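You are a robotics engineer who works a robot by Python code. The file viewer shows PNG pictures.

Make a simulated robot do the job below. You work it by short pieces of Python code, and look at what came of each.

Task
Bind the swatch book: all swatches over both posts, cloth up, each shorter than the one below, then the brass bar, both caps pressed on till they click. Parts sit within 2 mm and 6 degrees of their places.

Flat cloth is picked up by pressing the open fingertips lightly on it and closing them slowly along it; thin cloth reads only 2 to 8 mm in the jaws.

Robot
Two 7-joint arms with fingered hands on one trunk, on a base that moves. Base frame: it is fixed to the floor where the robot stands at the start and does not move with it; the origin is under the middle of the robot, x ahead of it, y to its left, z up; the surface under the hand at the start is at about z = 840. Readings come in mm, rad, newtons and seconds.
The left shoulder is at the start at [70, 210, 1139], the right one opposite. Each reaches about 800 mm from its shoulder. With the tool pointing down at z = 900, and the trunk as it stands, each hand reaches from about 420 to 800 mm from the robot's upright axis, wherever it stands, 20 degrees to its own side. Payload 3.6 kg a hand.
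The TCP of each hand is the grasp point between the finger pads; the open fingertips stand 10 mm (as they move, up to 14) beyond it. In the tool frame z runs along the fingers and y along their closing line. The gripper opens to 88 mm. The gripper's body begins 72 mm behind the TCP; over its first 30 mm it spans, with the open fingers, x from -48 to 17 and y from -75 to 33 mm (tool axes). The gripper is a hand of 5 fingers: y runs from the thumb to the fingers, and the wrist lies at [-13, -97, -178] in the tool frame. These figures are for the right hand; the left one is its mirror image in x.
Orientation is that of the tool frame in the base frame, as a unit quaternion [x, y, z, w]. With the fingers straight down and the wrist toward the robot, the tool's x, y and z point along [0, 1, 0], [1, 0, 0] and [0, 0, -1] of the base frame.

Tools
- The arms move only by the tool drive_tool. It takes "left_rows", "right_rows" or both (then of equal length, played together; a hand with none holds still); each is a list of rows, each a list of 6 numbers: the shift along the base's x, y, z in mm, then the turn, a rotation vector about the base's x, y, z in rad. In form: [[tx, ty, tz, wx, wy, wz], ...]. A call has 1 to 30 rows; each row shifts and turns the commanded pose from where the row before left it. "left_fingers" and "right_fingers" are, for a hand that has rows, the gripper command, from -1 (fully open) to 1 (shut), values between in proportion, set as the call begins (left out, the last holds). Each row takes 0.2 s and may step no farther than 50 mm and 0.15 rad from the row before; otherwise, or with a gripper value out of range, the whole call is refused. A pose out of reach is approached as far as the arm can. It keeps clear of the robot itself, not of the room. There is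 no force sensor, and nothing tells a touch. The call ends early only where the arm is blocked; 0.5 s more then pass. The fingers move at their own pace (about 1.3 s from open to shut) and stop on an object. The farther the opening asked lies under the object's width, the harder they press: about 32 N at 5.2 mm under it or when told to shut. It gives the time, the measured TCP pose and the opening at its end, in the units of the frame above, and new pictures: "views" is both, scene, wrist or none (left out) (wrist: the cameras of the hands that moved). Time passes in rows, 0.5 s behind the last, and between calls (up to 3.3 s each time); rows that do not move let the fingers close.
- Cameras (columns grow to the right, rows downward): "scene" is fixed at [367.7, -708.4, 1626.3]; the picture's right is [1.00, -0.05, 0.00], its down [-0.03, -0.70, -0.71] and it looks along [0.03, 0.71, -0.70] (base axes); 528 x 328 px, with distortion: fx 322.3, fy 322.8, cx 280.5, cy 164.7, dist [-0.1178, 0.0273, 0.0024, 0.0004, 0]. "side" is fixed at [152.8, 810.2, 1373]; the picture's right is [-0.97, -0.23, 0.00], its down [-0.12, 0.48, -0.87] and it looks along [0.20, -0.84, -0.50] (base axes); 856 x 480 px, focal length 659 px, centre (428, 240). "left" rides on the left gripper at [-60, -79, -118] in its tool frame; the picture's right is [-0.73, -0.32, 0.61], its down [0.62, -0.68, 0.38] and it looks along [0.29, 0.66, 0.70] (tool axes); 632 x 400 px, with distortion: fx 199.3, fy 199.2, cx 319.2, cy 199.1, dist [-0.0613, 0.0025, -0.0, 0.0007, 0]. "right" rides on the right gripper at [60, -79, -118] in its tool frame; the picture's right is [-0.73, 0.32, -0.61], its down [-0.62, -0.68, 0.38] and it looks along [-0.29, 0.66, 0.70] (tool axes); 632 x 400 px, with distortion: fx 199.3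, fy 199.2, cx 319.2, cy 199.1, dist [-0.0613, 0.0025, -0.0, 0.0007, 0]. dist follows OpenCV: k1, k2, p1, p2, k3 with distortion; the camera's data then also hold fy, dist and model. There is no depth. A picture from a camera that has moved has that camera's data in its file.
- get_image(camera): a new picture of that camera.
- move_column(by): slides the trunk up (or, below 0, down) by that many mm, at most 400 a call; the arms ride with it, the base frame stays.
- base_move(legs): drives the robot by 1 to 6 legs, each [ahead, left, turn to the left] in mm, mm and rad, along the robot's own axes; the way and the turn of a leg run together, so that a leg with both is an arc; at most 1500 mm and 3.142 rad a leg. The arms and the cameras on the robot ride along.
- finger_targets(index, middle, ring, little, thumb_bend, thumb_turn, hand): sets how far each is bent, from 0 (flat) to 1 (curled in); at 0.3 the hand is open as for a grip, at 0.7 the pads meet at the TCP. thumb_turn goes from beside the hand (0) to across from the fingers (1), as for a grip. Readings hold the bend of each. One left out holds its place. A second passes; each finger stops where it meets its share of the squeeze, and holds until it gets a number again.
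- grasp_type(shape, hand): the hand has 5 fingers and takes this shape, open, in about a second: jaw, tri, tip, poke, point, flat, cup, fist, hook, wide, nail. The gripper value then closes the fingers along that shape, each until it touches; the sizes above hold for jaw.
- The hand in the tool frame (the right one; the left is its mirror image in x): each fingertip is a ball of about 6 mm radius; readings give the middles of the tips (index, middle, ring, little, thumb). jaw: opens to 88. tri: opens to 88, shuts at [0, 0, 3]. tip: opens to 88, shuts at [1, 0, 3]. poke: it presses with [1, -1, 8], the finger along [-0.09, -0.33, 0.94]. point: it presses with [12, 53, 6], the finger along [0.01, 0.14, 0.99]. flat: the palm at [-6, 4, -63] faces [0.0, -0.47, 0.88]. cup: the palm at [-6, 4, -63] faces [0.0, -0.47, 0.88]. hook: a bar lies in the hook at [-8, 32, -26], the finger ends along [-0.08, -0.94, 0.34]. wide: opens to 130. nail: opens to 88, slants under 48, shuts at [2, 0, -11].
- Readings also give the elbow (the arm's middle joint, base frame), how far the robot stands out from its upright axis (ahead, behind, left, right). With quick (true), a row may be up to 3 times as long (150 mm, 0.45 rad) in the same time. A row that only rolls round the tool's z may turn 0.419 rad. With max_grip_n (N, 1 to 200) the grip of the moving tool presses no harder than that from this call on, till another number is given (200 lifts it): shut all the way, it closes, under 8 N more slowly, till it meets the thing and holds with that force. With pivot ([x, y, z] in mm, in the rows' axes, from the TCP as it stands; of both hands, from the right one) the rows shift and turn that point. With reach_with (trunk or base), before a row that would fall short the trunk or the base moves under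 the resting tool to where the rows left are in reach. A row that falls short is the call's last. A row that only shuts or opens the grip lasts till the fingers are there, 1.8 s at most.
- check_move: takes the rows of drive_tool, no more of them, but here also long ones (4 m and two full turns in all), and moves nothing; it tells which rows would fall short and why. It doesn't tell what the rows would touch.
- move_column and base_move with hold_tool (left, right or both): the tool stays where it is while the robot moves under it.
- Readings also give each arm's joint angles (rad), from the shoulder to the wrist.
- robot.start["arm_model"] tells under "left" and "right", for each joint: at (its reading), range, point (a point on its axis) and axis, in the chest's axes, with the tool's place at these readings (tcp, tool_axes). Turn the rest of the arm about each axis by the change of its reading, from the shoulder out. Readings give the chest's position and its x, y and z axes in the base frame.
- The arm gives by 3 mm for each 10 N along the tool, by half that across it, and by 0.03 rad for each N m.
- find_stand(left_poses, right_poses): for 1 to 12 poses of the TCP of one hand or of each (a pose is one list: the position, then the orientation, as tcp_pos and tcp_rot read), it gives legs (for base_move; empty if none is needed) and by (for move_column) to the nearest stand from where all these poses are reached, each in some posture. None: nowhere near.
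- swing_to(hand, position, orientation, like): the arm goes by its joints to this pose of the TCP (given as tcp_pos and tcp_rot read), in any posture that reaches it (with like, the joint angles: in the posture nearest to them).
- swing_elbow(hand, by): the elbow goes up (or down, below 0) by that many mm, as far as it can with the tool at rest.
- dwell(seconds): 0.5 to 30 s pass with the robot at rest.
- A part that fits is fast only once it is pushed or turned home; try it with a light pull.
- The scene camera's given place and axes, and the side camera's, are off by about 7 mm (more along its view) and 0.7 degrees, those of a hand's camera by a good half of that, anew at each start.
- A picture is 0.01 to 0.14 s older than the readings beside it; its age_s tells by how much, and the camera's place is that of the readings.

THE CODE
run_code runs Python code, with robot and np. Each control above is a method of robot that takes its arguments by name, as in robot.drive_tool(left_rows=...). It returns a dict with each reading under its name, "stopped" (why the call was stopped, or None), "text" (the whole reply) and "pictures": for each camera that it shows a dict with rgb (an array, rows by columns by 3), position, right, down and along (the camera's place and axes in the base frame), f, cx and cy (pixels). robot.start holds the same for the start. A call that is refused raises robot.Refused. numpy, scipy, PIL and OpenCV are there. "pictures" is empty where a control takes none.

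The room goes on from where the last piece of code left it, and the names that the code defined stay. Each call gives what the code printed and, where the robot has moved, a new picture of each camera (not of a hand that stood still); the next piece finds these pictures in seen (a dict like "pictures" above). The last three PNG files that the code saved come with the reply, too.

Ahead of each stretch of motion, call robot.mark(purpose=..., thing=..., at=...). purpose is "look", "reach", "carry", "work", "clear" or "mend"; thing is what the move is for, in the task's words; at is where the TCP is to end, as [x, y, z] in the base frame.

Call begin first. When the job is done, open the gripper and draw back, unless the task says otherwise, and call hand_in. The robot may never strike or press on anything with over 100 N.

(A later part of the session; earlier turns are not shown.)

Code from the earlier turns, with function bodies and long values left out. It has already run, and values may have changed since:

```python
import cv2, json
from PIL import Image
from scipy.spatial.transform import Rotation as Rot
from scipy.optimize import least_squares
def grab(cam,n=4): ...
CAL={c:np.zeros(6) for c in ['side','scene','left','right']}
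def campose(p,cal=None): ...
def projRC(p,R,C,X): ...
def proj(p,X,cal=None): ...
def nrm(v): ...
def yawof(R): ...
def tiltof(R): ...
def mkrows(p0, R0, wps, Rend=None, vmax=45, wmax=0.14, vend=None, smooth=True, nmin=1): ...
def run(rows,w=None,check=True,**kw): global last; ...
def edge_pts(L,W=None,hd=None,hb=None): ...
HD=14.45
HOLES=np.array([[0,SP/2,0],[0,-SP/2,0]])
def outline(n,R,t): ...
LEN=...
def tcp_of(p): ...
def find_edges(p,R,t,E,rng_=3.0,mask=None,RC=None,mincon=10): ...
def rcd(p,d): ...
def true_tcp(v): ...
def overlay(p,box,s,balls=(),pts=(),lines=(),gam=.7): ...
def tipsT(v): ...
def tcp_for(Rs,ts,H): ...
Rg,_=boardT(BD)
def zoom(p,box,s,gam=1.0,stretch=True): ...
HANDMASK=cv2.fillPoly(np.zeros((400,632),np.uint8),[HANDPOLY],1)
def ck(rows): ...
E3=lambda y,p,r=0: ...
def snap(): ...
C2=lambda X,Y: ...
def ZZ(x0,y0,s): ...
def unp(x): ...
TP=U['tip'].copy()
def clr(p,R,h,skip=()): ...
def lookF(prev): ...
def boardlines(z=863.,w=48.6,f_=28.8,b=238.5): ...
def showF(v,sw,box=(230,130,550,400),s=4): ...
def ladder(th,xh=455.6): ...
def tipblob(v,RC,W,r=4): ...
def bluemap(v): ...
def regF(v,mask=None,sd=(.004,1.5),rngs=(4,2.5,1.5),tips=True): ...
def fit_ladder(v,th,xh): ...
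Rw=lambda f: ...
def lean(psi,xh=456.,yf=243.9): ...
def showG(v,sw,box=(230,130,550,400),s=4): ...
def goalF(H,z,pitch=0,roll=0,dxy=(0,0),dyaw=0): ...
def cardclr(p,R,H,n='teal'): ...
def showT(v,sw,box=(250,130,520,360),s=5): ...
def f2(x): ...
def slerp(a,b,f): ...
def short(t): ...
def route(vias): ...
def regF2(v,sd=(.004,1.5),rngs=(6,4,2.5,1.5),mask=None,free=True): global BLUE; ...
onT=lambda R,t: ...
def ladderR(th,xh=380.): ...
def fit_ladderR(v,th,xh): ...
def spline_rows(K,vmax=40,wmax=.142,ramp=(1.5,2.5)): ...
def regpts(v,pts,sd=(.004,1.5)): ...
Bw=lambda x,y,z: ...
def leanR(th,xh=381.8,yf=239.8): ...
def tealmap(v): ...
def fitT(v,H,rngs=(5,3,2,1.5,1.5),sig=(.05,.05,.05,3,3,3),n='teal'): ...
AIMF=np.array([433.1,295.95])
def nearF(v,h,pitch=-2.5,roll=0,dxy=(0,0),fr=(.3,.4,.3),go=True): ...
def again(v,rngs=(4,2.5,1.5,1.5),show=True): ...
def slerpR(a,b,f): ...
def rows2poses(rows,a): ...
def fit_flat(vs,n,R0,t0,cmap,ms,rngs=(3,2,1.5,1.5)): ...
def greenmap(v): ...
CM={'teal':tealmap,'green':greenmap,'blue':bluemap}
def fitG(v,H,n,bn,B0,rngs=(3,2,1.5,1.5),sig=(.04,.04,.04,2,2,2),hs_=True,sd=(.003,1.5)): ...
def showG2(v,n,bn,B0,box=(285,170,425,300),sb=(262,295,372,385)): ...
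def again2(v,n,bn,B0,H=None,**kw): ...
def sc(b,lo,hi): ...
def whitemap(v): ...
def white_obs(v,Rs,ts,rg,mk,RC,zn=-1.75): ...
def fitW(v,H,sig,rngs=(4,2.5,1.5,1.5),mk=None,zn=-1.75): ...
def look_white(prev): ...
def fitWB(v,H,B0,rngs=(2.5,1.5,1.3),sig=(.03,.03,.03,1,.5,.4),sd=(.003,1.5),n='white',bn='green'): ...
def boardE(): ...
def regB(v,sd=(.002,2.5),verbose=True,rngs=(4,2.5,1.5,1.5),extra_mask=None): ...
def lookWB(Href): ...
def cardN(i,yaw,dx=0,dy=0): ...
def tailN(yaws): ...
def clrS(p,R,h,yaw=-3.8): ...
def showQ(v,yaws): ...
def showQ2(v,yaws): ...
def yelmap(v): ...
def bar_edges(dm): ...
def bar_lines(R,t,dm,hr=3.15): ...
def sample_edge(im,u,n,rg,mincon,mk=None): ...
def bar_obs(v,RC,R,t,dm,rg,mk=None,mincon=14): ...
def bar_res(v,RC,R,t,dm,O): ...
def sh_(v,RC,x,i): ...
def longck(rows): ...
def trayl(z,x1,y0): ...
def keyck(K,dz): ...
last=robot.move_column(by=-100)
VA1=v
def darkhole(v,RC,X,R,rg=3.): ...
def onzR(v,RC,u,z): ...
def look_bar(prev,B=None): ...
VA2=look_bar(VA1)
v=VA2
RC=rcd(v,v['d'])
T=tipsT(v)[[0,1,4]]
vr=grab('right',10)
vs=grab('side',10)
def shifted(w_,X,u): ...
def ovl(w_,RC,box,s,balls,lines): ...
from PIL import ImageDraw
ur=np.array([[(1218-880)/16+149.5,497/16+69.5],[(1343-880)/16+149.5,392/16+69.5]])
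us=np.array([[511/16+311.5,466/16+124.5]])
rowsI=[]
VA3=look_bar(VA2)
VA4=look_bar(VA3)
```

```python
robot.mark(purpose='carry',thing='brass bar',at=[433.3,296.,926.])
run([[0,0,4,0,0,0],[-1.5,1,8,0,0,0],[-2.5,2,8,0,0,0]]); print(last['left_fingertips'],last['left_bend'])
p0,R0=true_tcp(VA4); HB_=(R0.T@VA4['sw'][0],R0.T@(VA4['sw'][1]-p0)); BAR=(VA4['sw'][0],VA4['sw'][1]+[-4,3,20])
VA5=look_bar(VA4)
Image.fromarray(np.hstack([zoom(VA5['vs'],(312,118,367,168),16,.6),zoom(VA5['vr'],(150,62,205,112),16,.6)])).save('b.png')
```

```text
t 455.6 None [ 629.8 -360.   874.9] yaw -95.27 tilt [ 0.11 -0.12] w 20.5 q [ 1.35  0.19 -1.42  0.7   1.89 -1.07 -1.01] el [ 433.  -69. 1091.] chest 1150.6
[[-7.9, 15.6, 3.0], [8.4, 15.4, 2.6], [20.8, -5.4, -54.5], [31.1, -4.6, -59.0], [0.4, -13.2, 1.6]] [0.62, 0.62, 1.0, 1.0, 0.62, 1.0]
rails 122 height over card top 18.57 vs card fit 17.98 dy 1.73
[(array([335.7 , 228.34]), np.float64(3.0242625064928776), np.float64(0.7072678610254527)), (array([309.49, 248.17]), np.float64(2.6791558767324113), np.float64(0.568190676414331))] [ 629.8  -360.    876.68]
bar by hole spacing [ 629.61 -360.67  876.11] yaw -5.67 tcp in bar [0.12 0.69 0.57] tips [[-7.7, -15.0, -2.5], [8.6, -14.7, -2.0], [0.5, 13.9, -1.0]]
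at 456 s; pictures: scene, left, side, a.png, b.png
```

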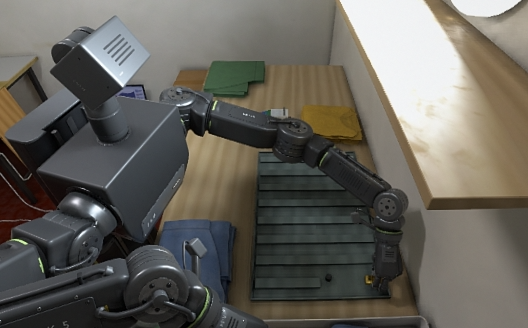

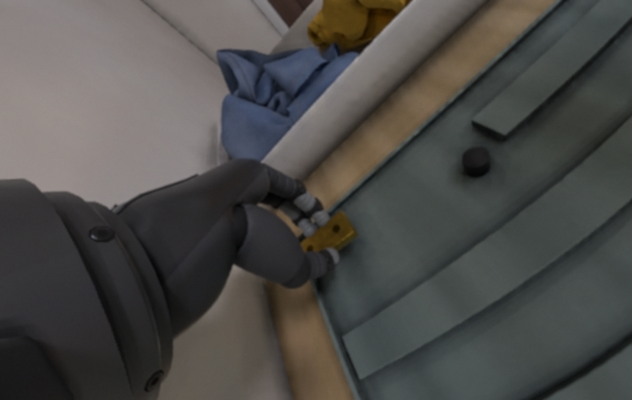

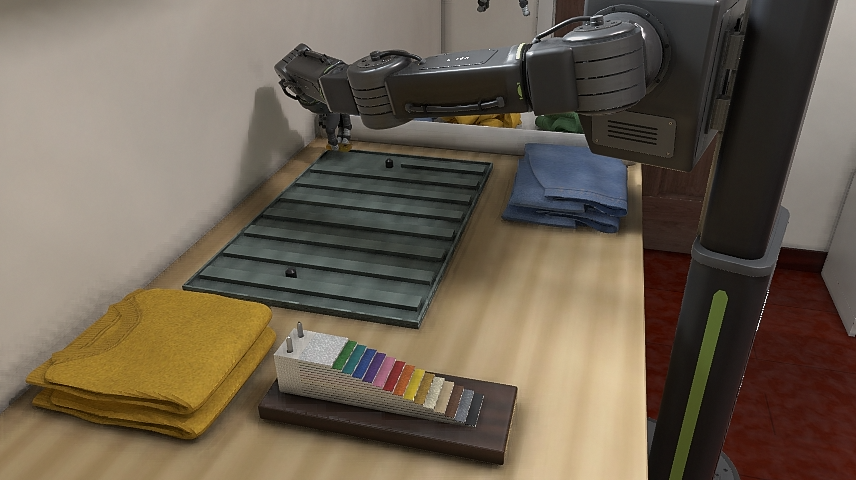

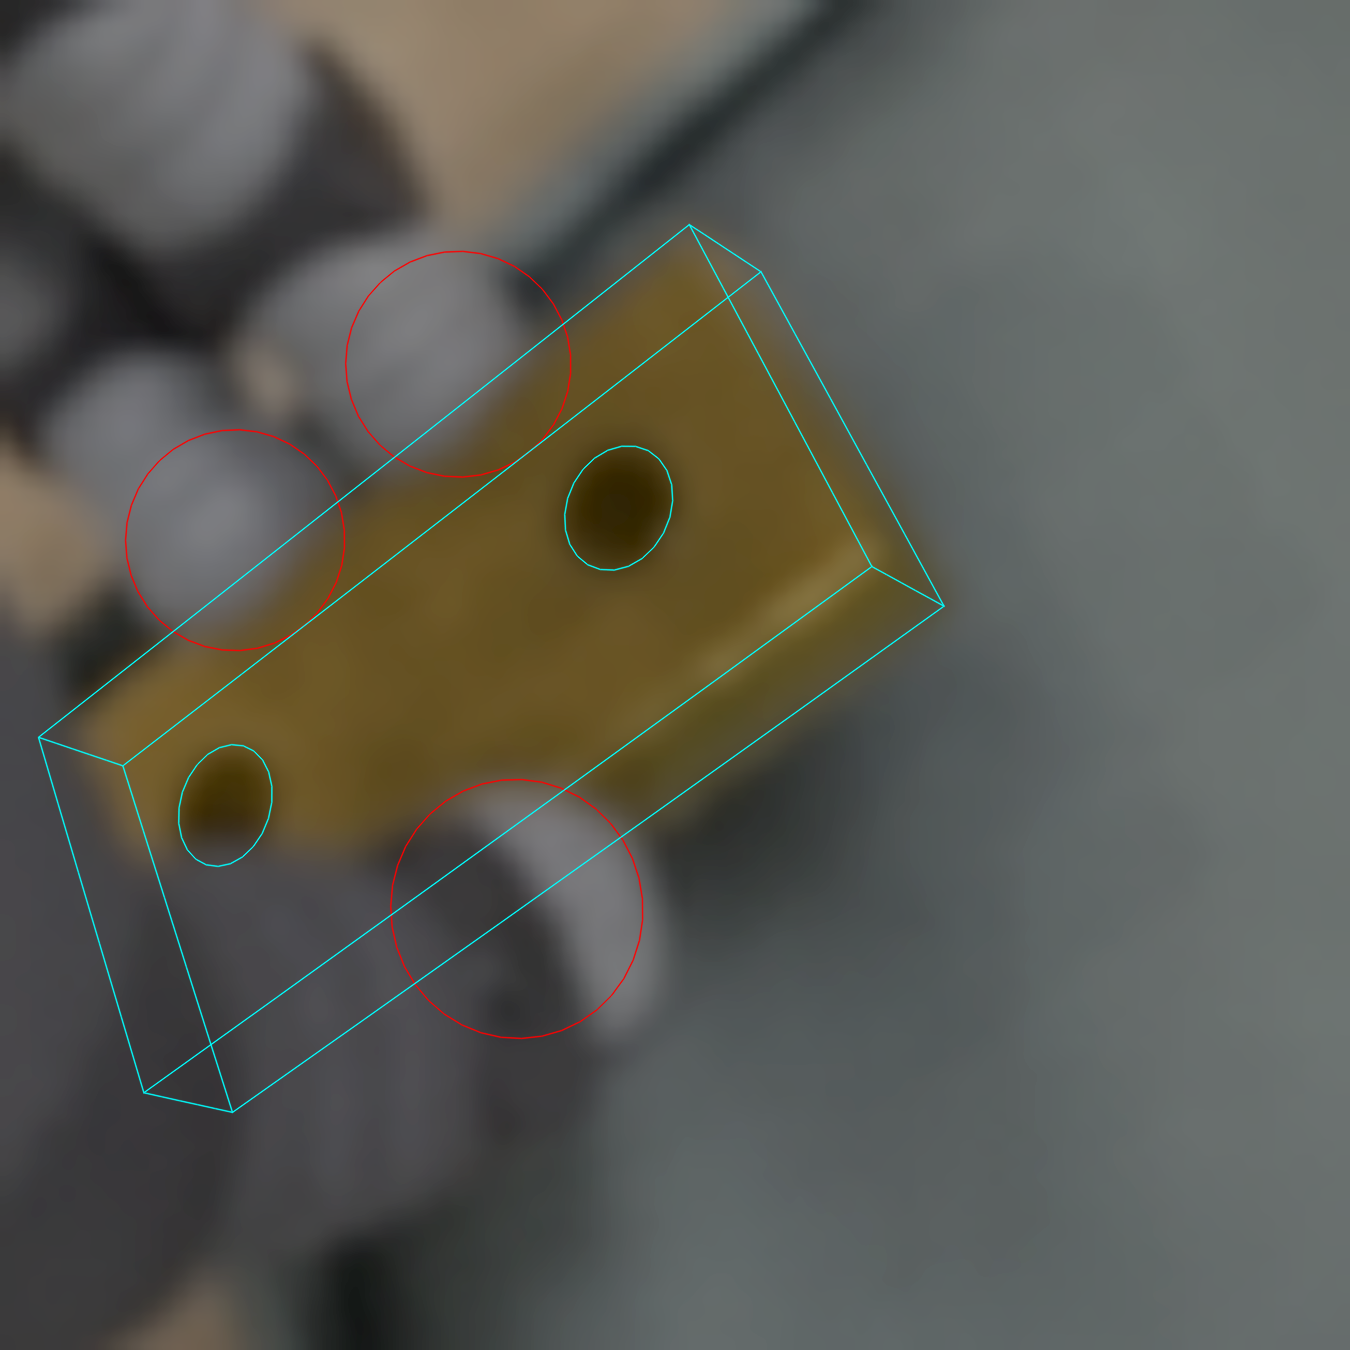

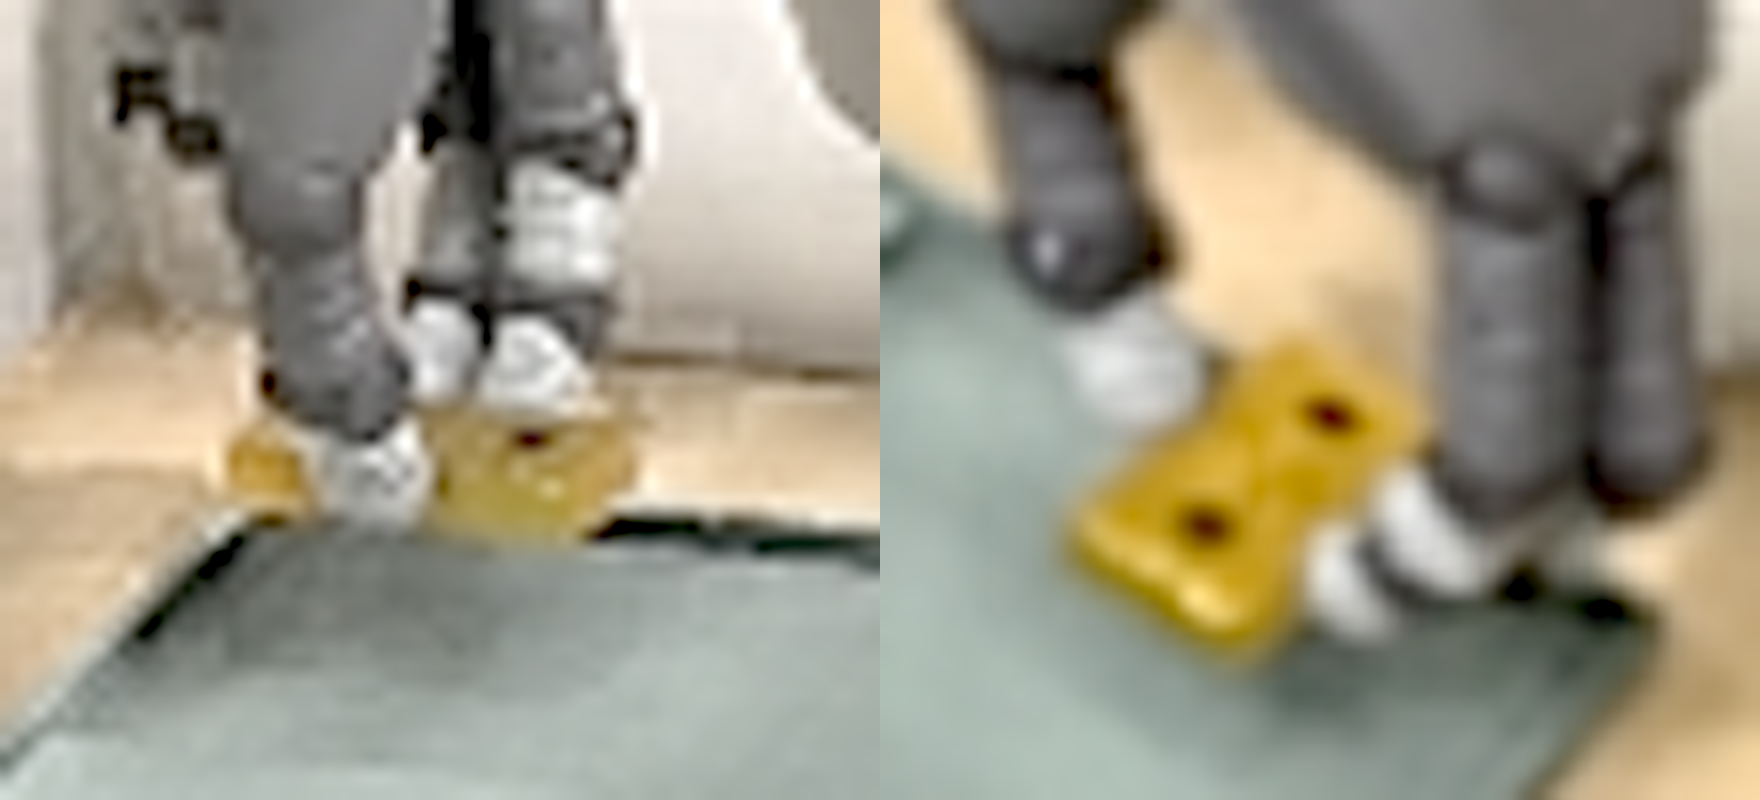

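```python
cur=true_tcp(VA5); p0,R0=cur; HBAR=(R0.T@VA5['sw'][0],R0.T@(VA5['sw'][1]-p0)); print(HBAR[1],np.degrees(Rot.from_matrix(HBAR[0]@np.diag([1,-1,-1.])).as_rotvec()))
RBW=Rg@E3(90,0,0)
g=tcp_for(RBW,np.array([433.2,296.1,951.]),HBAR); print(g[0],yawof(g[1]),np.degrees(tiltof(g[1])))
rows=mkrows(cur[0],cur[1],[(605,-290,915,-86),(535,-40,955,-50),(455,215,960,-10),(436,285,955,-1.8),(*g[0],yawof(g[1]))],Rend=g[1],vmax=42); c=ck(rows+[[0,0,-27,0,0,0]]); print(len(rows),short(c))
assert c=='OK'
run(rows); print(last['left_fingertips'],last['left_bend'])
v=snap(); v['d']=np.r_[0,0,0,np.array(last['left_tcp_pos'])+[0,0,1.]-tcp_of(v)[0]]; VA6=v
WHITE=cardN(14,-1.23)
def showBar(v,box=(270,170,420,320),sb=(252,285,362,385)):
    p,R=true_tcp(v); B=v.get('sw',(R@HBAR[0],R@HBAR[1]+p)); ps=[np.linspace(np.r_[(TP+Rg@h)[:2],916.3],TP+Rg@h,4) for h in HOLES]
    ln=bar_lines(*B,DMB)+outline('white',*WHITE)+outline('green',*cardN(13,-1.23))[:4]+ps
    Image.fromarray(overlay(v,box,9,lines=ln)).save('a.png'); Image.fromarray(overlay(v['vs'],sb,12,lines=ln)).save('b.png')
DMB=np.array([47.,21.7,8.]); showBar(v)
```

```text
[-0.13  0.69  0.57] [-0.02 -0.19  0.31]
[432.51 296.24 951.57] -0.9235539783422324 [ 0.19  0.01 -0.  ]
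19 OK
t 460.6 None [432.9 295.5 950.6] yaw -0.97 tilt [ 0.16 -0.16] w 20.4 q [ 1.52  2.28 -1.62  2.    1.55 -0.83  0.02] el [  44.  290. 1158.] chest 1148.8
[[-7.9, 15.6, 3.0], [8.4, 15.4, 2.6], [20.8, -5.4, -54.5], [31.1, -4.6, -59.0], [0.4, -13.2, 1.6]] [0.62, 0.62, 1.0, 1.0, 0.62, 1.0]
at 461 s; pictures: scene, left, side, a.png, b.png
```

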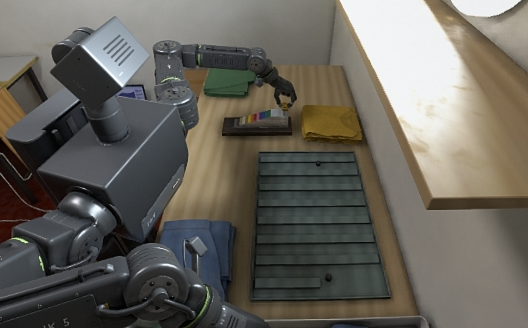

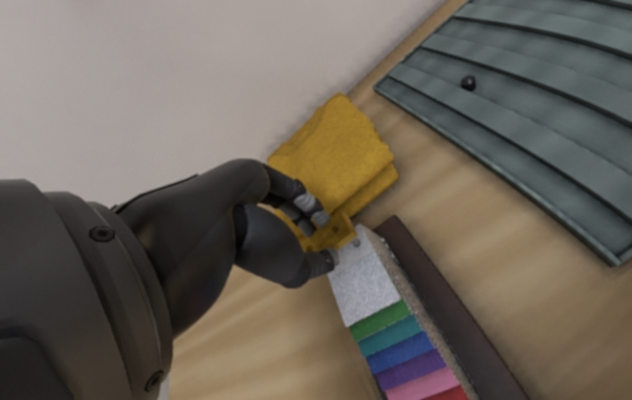

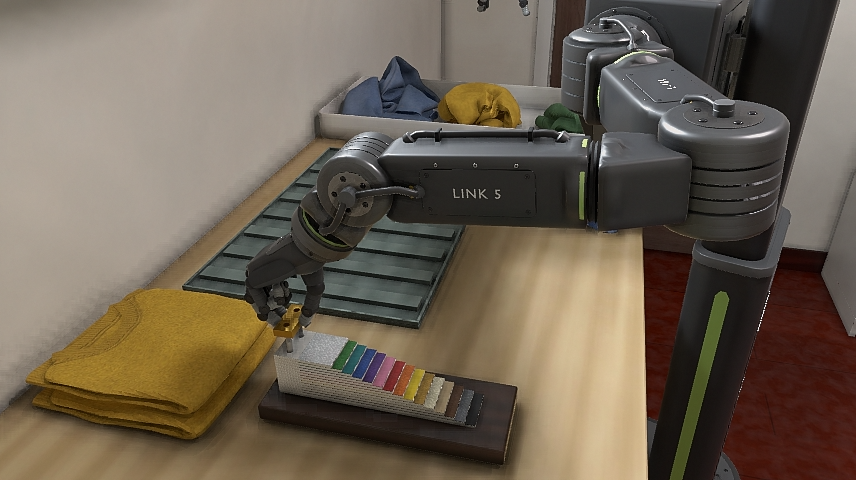

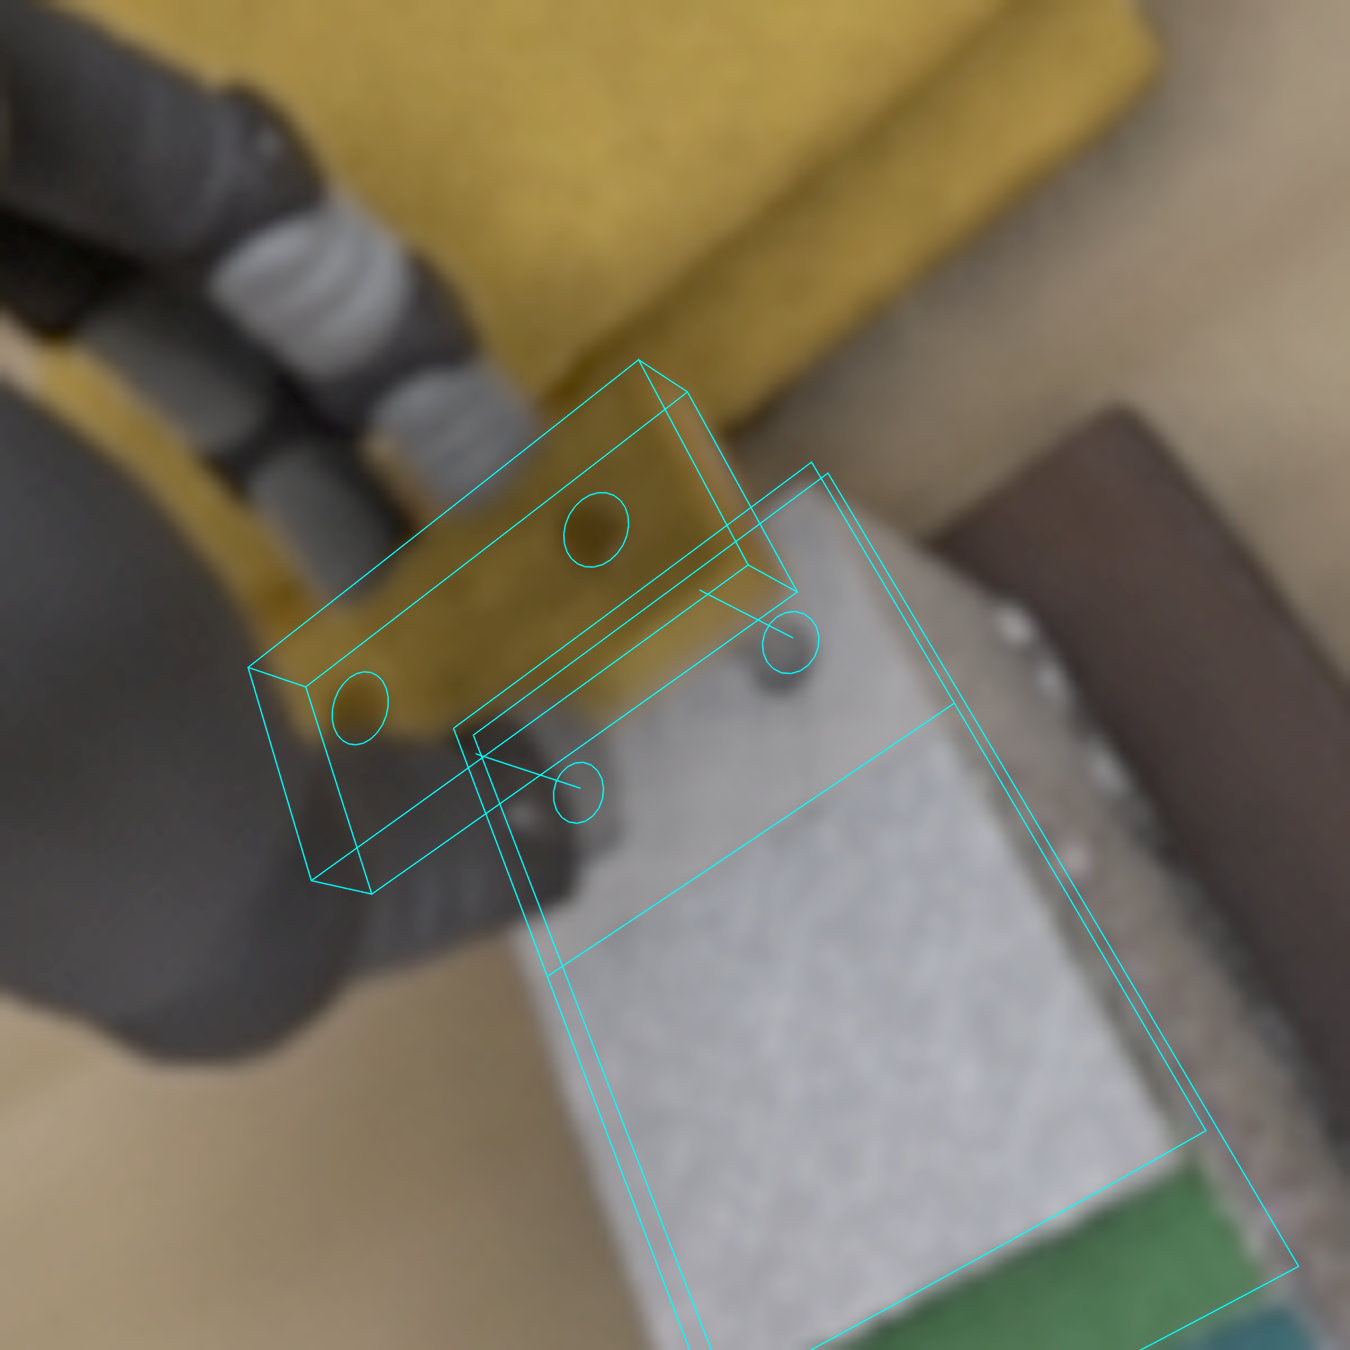

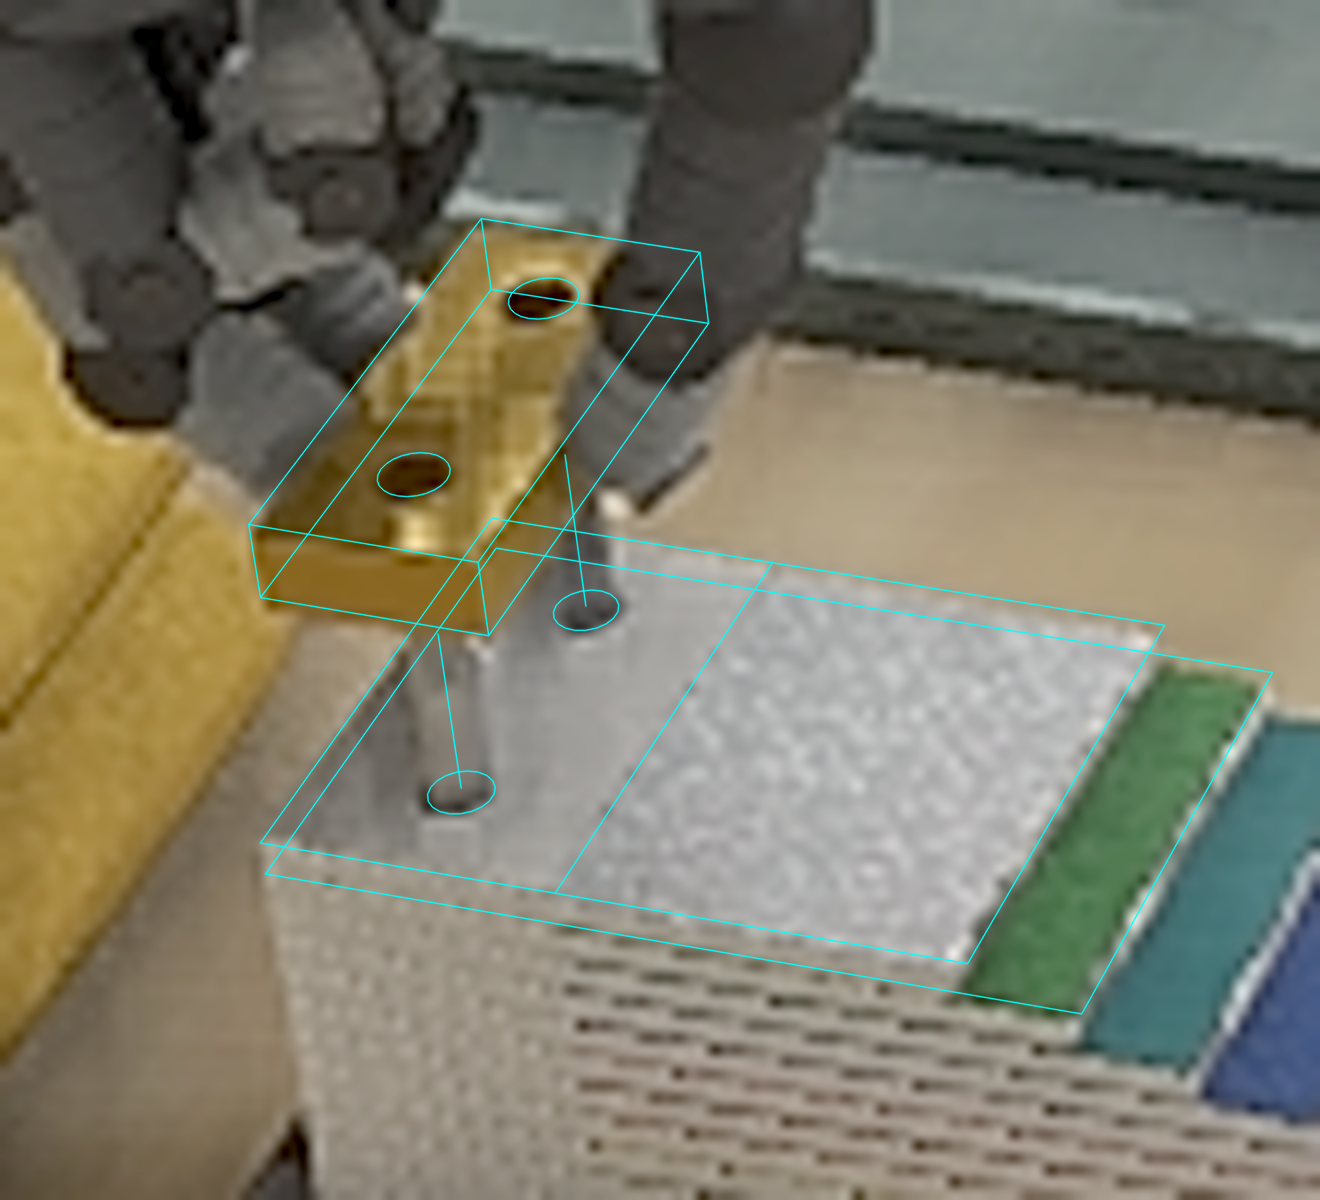

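```python
Z0m=np.zeros((480,856),np.uint8); vsS=dict(VA5['vs']); vsS['avg']=np.mean([x['vs']['avg'] for x in (VA1,VA2,VA3,VA4,VA5)],0)
GREEN=fit_flat(vsS,'green',*cardN(13,-1.23),greenmap,Z0m) if False else None
def masked_flat(vs,n,i,cmap,above):
    m=Z0m.copy(); Pc=np.vstack(outline(above,*cardN(i+1,-1.23))[:4]); cv2.fillPoly(m,[cv2.convexHull(proj(vs,np.vstack([Pc,Pc-[0,0,3.5]])).astype(np.float32)).astype(np.int32)],1)
    RS=campose(vs); R0,t0=cardN(i,-1.23); x=np.zeros(3); E=edge_pts(LEN[n]); E=E[np.isin(E[:,4],(0,1,4))&(E[:,0]<HD-LEN[n]+9)]; ps=lambda x:(Rot.from_rotvec([0,0,x[0]]).as_matrix()@R0,t0+[x[1],x[2],0])
    for rg in (2,1.5):
        uv,nn,con,nr=find_edges(cmap(vs),*ps(x),E,rg,None,RS,20); ok=np.isfinite(uv[:,0]); X=np.c_[E[ok,:2],np.zeros(ok.sum())]
        f=lambda x:np.r_[x/[.02,.4,.4],((projRC(vs,*RS,X@ps(x)[0].T+ps(x)[1])-uv[ok])*nn[ok]).sum(1)/.6]
        x=least_squares(f,x,loss='soft_l1').x
    print(n,ok.sum(),np.degrees(x[0]).round(2),x[1:].round(2)); return ps(x)
GREEN=masked_flat(vsS,'green',13,greenmap,'white'); TEAL=masked_flat(vsS,'teal',12,tealmap,'green'); BLUE=masked_flat(vsS,'blue',11,bluemap,'teal')
# white: far/head top edges, near top edge, boundary, tail
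R0,t0=cardN(14,-1.23); RS=campose(vsS); x=np.zeros(3); E=edge_pts(LEN['white']); ps=lambda x:(Rot.from_rotvec([0,0,x[0]]).as_matrix()@R0,t0+[x[1],x[2],0]); m=Z0m.copy()
for h in HOLES: cv2.line(m,tuple(int(c) for c in proj(vsS,TP+Rg@h)),tuple(int(c) for c in proj(vsS,TP+Rg@h-[0,0,17])),1,7)
for rg in (2,1.3,1.3):
    uv,nn,con,nr=find_edges(vsS,*ps(x),E,rg,m,RS,14); u3,_,_,_=find_edges(greenmap(vsS),ps(x)[0],ps(x)[1]-[0,0,3.3],E,rg,m,RS,20); t4=E[:,4]==4; uv[t4]=u3[t4]; uv[E[:,4]==3]=np.nan; ok=np.isfinite(uv[:,0]); X=np.c_[E[:,:2],np.where(t4,-3.3,0)][ok]
    rs=lambda x:((projRC(vsS,*RS,X@ps(x)[0].T+ps(x)[1])-uv[ok])*nn[ok]).sum(1)
    x=least_squares(lambda x:np.r_[x/[.02,.6,.6],rs(x)/.5],x,loss='soft_l1').x
print('white',np.degrees(x[0]).round(2),ps(x)[1].round(2),{int(k):(int((E[ok,4]==k).sum()),round(float(np.median(rs(x)[E[ok,4]==k])),2)) for k in np.unique(E[ok,4])}); WHITE=ps(x)
Image.fromarray(overlay(vsS,(268,310,358,380),17,lines=outline('white',*WHITE)+outline('green',*GREEN)[:4]+[np.linspace(np.r_[(TP+Rg@h)[:2],916.3],TP+Rg@h,4) for h in HOLES])).save('a.png')
Image.fromarray(zoom(vsS,(275,315,315,362),28,.8)).save('b.png')
```

```text
green 25 -1.02 [0.65 0.12]
teal 25 -0.96 [0.7  0.14]
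blue 25 -0.71 [0.24 0.13]
white -1.55 [433.55 296.16 916.25] {0: (11, 0.15), 1: (11, 0.24), 2: (12, 0.53), 4: (21, 0.25), 5: (11, 0.15), 6: (5, 0.1)}
at 461 s; pictures: a.png, b.png
```

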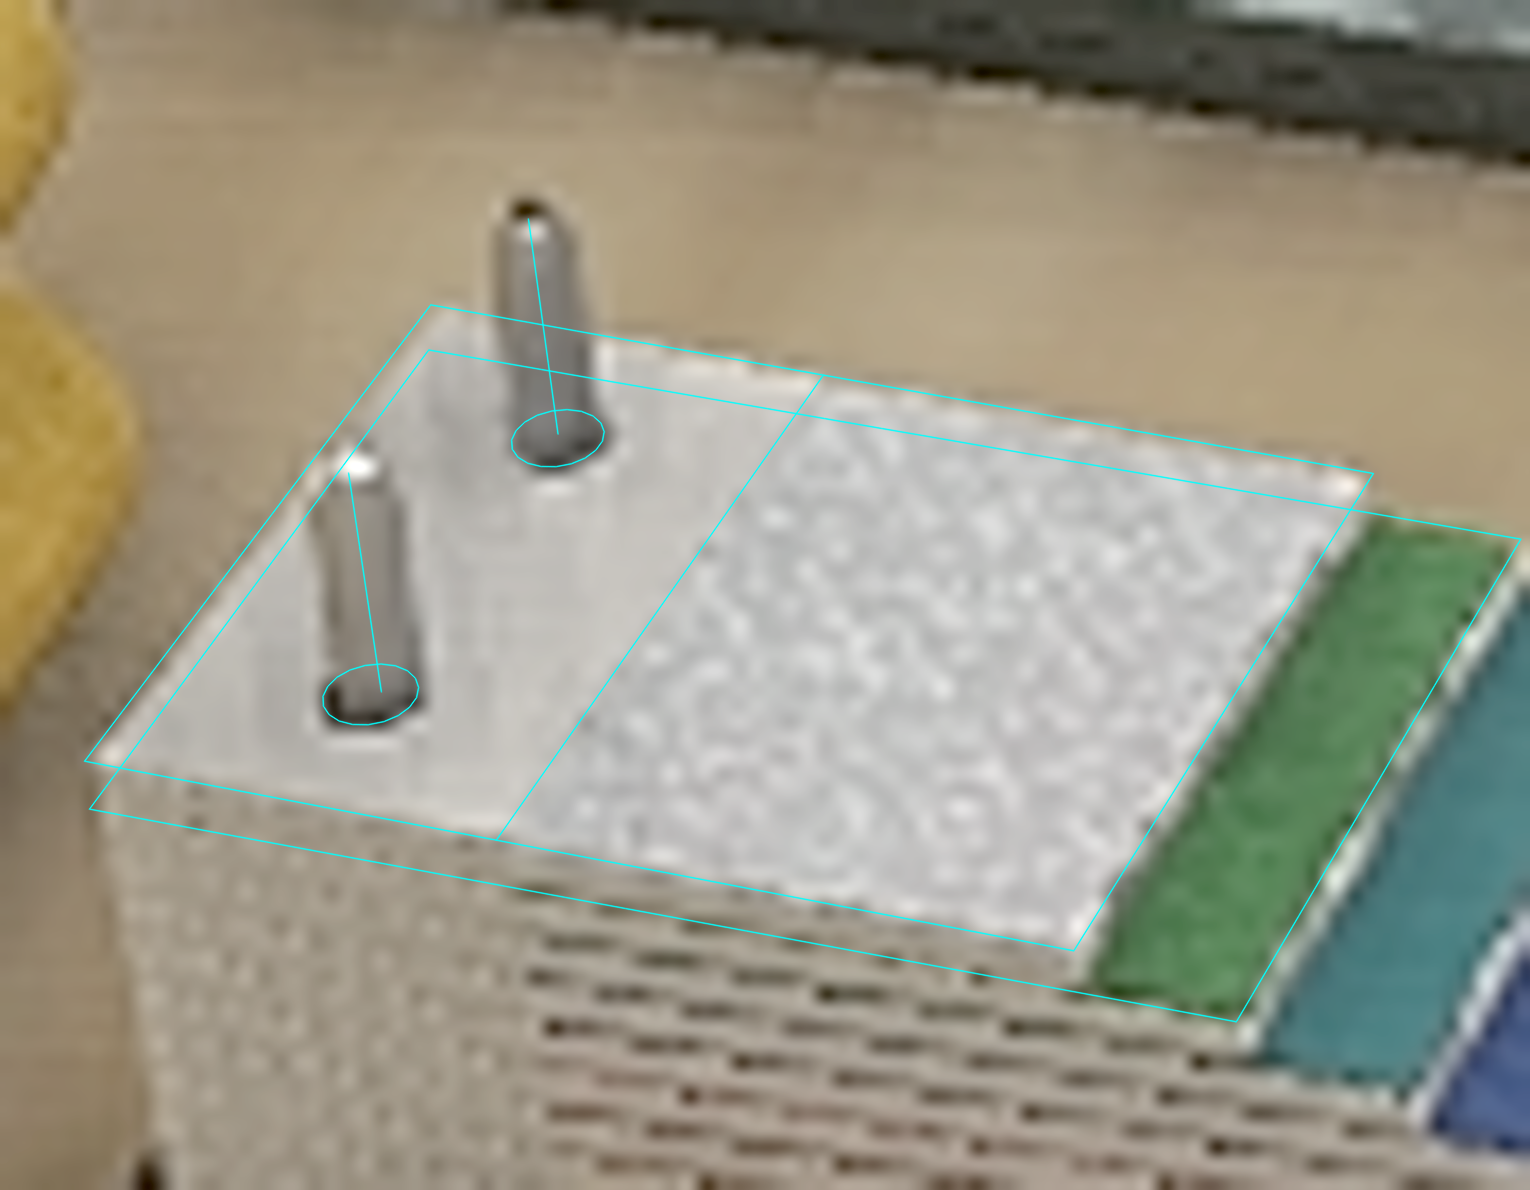

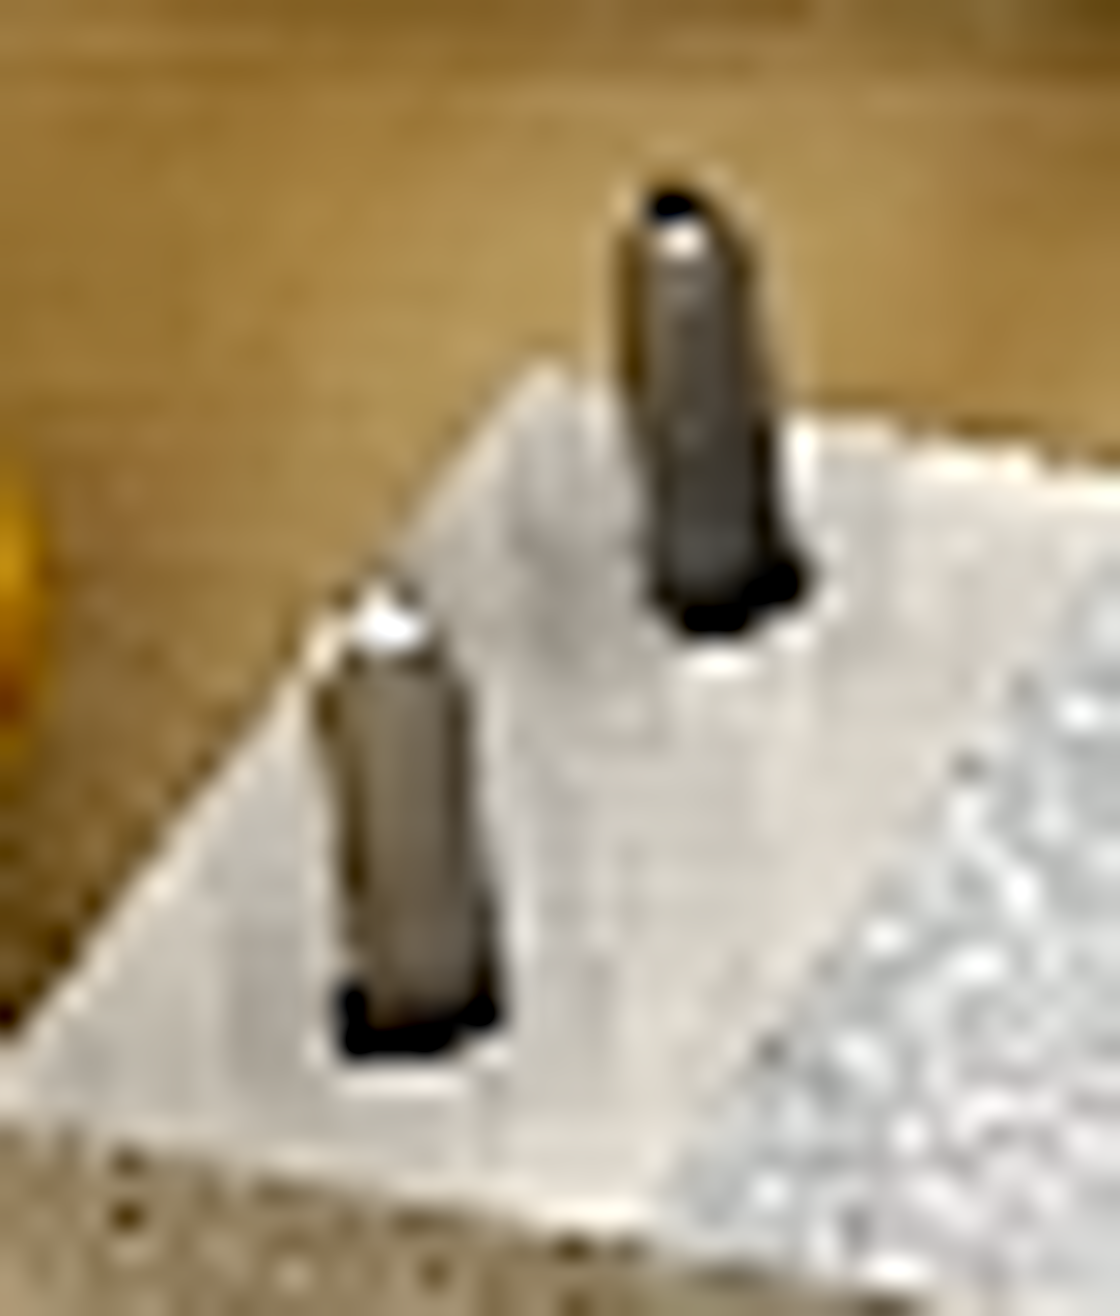

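```python
WHITE=(E3(-2.7,0,0),np.array([433.4,296.35,916.25]))
def stack_obs(v,RC,rg,mk):
    D=[]; E=edge_pts(LEN['white']); b=E[:,4]==3; t4=E[:,4]==4
    uv,nn,con,nr=find_edges(v,*WHITE,E,rg,mk,RC,10); u2,_,_,_=find_edges(whitemap(v),*WHITE,E,rg,mk,RC,10); uv[b]=u2[b]
    u3,_,_,_=find_edges(greenmap(v),WHITE[0],WHITE[1]-[0,0,3.3],E,rg,mk,RC,20); uv[t4]=u3[t4]; ok=np.isfinite(uv[:,0])
    D.append(('white',np.c_[E[:,:2],np.where(t4,-3.3,0)][ok]@WHITE[0].T+WHITE[1],uv[ok],nn[ok],np.where(b,.9,.6)[ok],E[ok,4]))
    for bn_,B_ in (('green',GREEN),('teal',TEAL),('blue',BLUE)):
        Eb=edge_pts(LEN[bn_]); Eb=Eb[np.isin(Eb[:,4],(0,1))&(Eb[:,0]<HD-LEN[bn_]+8)]
        uv,nn,con,nr=find_edges(CM[bn_](v),*B_,Eb,rg,mk,RC,20); ok=np.isfinite(uv[:,0]); D.append((bn_,np.c_[Eb[ok,:2],np.zeros(ok.sum())]@B_[0].T+B_[1],uv[ok],nn[ok],np.full(ok.sum(),1.2),Eb[ok,4]))
    O=np.array([TP[0],TP[1],863.])
    for k,E in boardE().items():
        if k not in('far','head'): continue
        if k=='far': E=E[E[:,0]>-130]
        else: E=E[E[:,1]<-30]
        z=-21.4 if ((RC[1]-O)@Rg)[:2]@E[0,2:4]>E[0,:2]@E[0,2:4] else 0
        uv,nn,con,_=find_edges(v,Rg,O+[0,0,z],E,rg,mk,RC,16); ok=np.isfinite(uv[:,0]); D.append(('board'+k,np.c_[E[ok,:2],np.full(ok.sum(),z)]@Rg.T+O,uv[ok],nn[ok],np.full(ok.sum(),2.5),np.zeros(ok.sum())))
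    return D
def hull_mask(v,RC,P,base=None,dil=3):
    m=np.zeros(v['rgb'].shape[:2],np.uint8); cv2.fillPoly(m,[cv2.convexHull(projRC(v,*RC,P).astype(np.float32)).astype(np.int32)],1); m=cv2.dilate(m,np.ones((dil,dil),np.uint8)); return m if base is None else m|base.astype(np.uint8)
def fitBar(v,H,rngs=(5,3,2,1.5,1.3),sig=(.02,.02,.02,.6,.6,.5),sd=(.003,2.),side_holes=(0,1)):
    vs=v['vs']; d0=v['d'].copy(); sg=np.r_[sig,[sd[0]]*3,[sd[1]]*3]; x0=np.r_[np.zeros(6),d0]; x=x0.copy(); RS=campose(vs); BH=np.array([[-13.45,0,0],[13.45,0,0]])
    def cp(x):
        v['d']=x[6:12]; p_,R_=true_tcp(v); Q=Rot.from_rotvec(x[:3]).as_matrix(); return Q@R_@H[0],p_+Q@(R_@H[1])+x[3:6]
    for k_,rg in enumerate(rngs):
        RC=rcd(v,x[6:12]); Rs,ts=cp(x); T=tipsT(v); p,R=true_tcp(v)
        mw=hull_mask(v,RC,np.vstack(bar_lines(Rs,ts,DMB+[0,0,1])),HANDMASK,5)
        for X in T[[0,1,4]]: cv2.circle(mw,tuple(int(c) for c in projRC(v,*RC,X)),13,1,-1)
        D=stack_obs(v,RC,rg,mw)
        HS=[(v,0,darkhole(v,RC,Rs@BH[0]+ts,Rs,2)[0],.15),(v,1,darkhole(v,RC,Rs@BH[1]+ts,Rs,2)[0],.5)] if side_holes else []
        HS+=[(vs,i,darkhole(vs,RS,Rs@BH[i]+ts,Rs,2)[0],.15) for i in side_holes]
        ms=Z0m.copy()
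        for X,dv in ((T[4],[-12,0,30]),(T[0],[20,0,15]),(T[1],[20,0,15])): cv2.line(ms,tuple(int(c) for c in proj(vs,X)),tuple(int(c) for c in proj(vs,X+dv)),1,14)
        O=[o for o in bar_obs(vs,RS,Rs,ts,DMB,min(rg,1.5),ms,18)]
        def res(x):
            RC=rcd(v,x[6:12]); R_,t_=cp(x)
            return [((projRC(v,*RC,X)-uv)*nn).sum(1) if len(X) else np.zeros(0) for _,X,uv,nn,s,kd in D],[projRC(w_,*(RC if w_ is v else RS),R_@BH[i]+t_)-u for w_,i,u,s in HS],bar_res(vs,RS,R_,t_,DMB,O)
        def f(x):
            a,b,c_=res(x); r=np.concatenate([q/d[4] for q,d in zip(a,D)]+[c_/1.2]); c=max(1,rg/1.5); return np.concatenate([(x-x0)/sg,np.sign(r)*c*np.sqrt(np.log1p((r/c)**2))]+[q/h[3] for q,h in zip(b,HS)])
        so=least_squares(f,x,x_scale=sg); x=so.x
    a,b,c_=res(x); Rs,ts=cp(x); v['d']=x[6:12].copy(); v['sw']=(Rs,ts); p,R=true_tcp(v); v['H']=(R.T@Rs,R.T@(ts-p)); e=np.degrees(Rot.from_matrix(Rs@RBW.T).as_rotvec()); c=ts-Rs[:,2]*DMB[2]
    print('underside centre off aim',(c[:2]-AIMF).round(2),'over tips %.1f'%(c[2]-TP[2]),'turn xyz',e.round(2),'tcp',p.round(1),'in bar',((p-ts)@Rs).round(2),'d',np.degrees(x[6:9]).round(2),x[9:].round(2))
    print('  holes',np.round(b,2).tolist(),{d[0]:{int(k):(int((d[5]==k).sum()),round(float(np.median(r[d[5]==k])),2)) for k in np.unique(d[5])} for d,r in zip(D,a)})
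    ie=np.array([o[0] for o in O]); print('  side edges',{bar_edges(DMB)[k][4]:(int((ie==k).sum()),round(float(np.median(c_[ie==k])),2)) for k in np.unique(ie)})
DMB=np.array([47.,21.7,9.]); v=VA6; v['avg']=(v['avg']*3+grab('left',8)['avg']*8)/11; v['vs']=grab('side',8); v['d']=v['d']+[0,0,0,.8,-2.,-1.]
fitBar(v,HBAR); showBar(v)
```

```text
underside centre off aim [ 1.33 -1.17] over tips 7.3 turn xyz [0.16 0.12 0.94] tcp [434.1 294.3 950.5] in bar [-0.47  0.33  0.39] d [ 0.14 -0.02 -0.03] [ 1.26 -0.79  3.11]
  holes [[0.03, -0.01], [0.19, 0.09], [0.05, -0.03], [-0.14, -0.04]] {'white': {0: (6, -0.09), 1: (11, 0.0), 3: (11, -0.15), 4: (21, 0.03), 6: (9, 0.01)}, 'green': {0: (2, 0.87), 1: (2, 0.73)}, 'teal': {0: (2, 1.03), 1: (2, 0.64)}, 'blue': {0: (2, 0.94), 1: (2, 0.51)}, 'boardfar': {0: (38, -0.44)}, 'boardhead': {0: (5, 0.1)}}
  side edges {'t0': (3, 0.3), 'v0': (2, 0.03), 't1': (9, 0.07), 'b1': (11, 0.14), 'v1': (2, 0.26), 't2': (5, 0.39), 'b2': (8, 0.21), 't3': (4, -0.73)}
at 461 s; pictures: a.png, b.png
```

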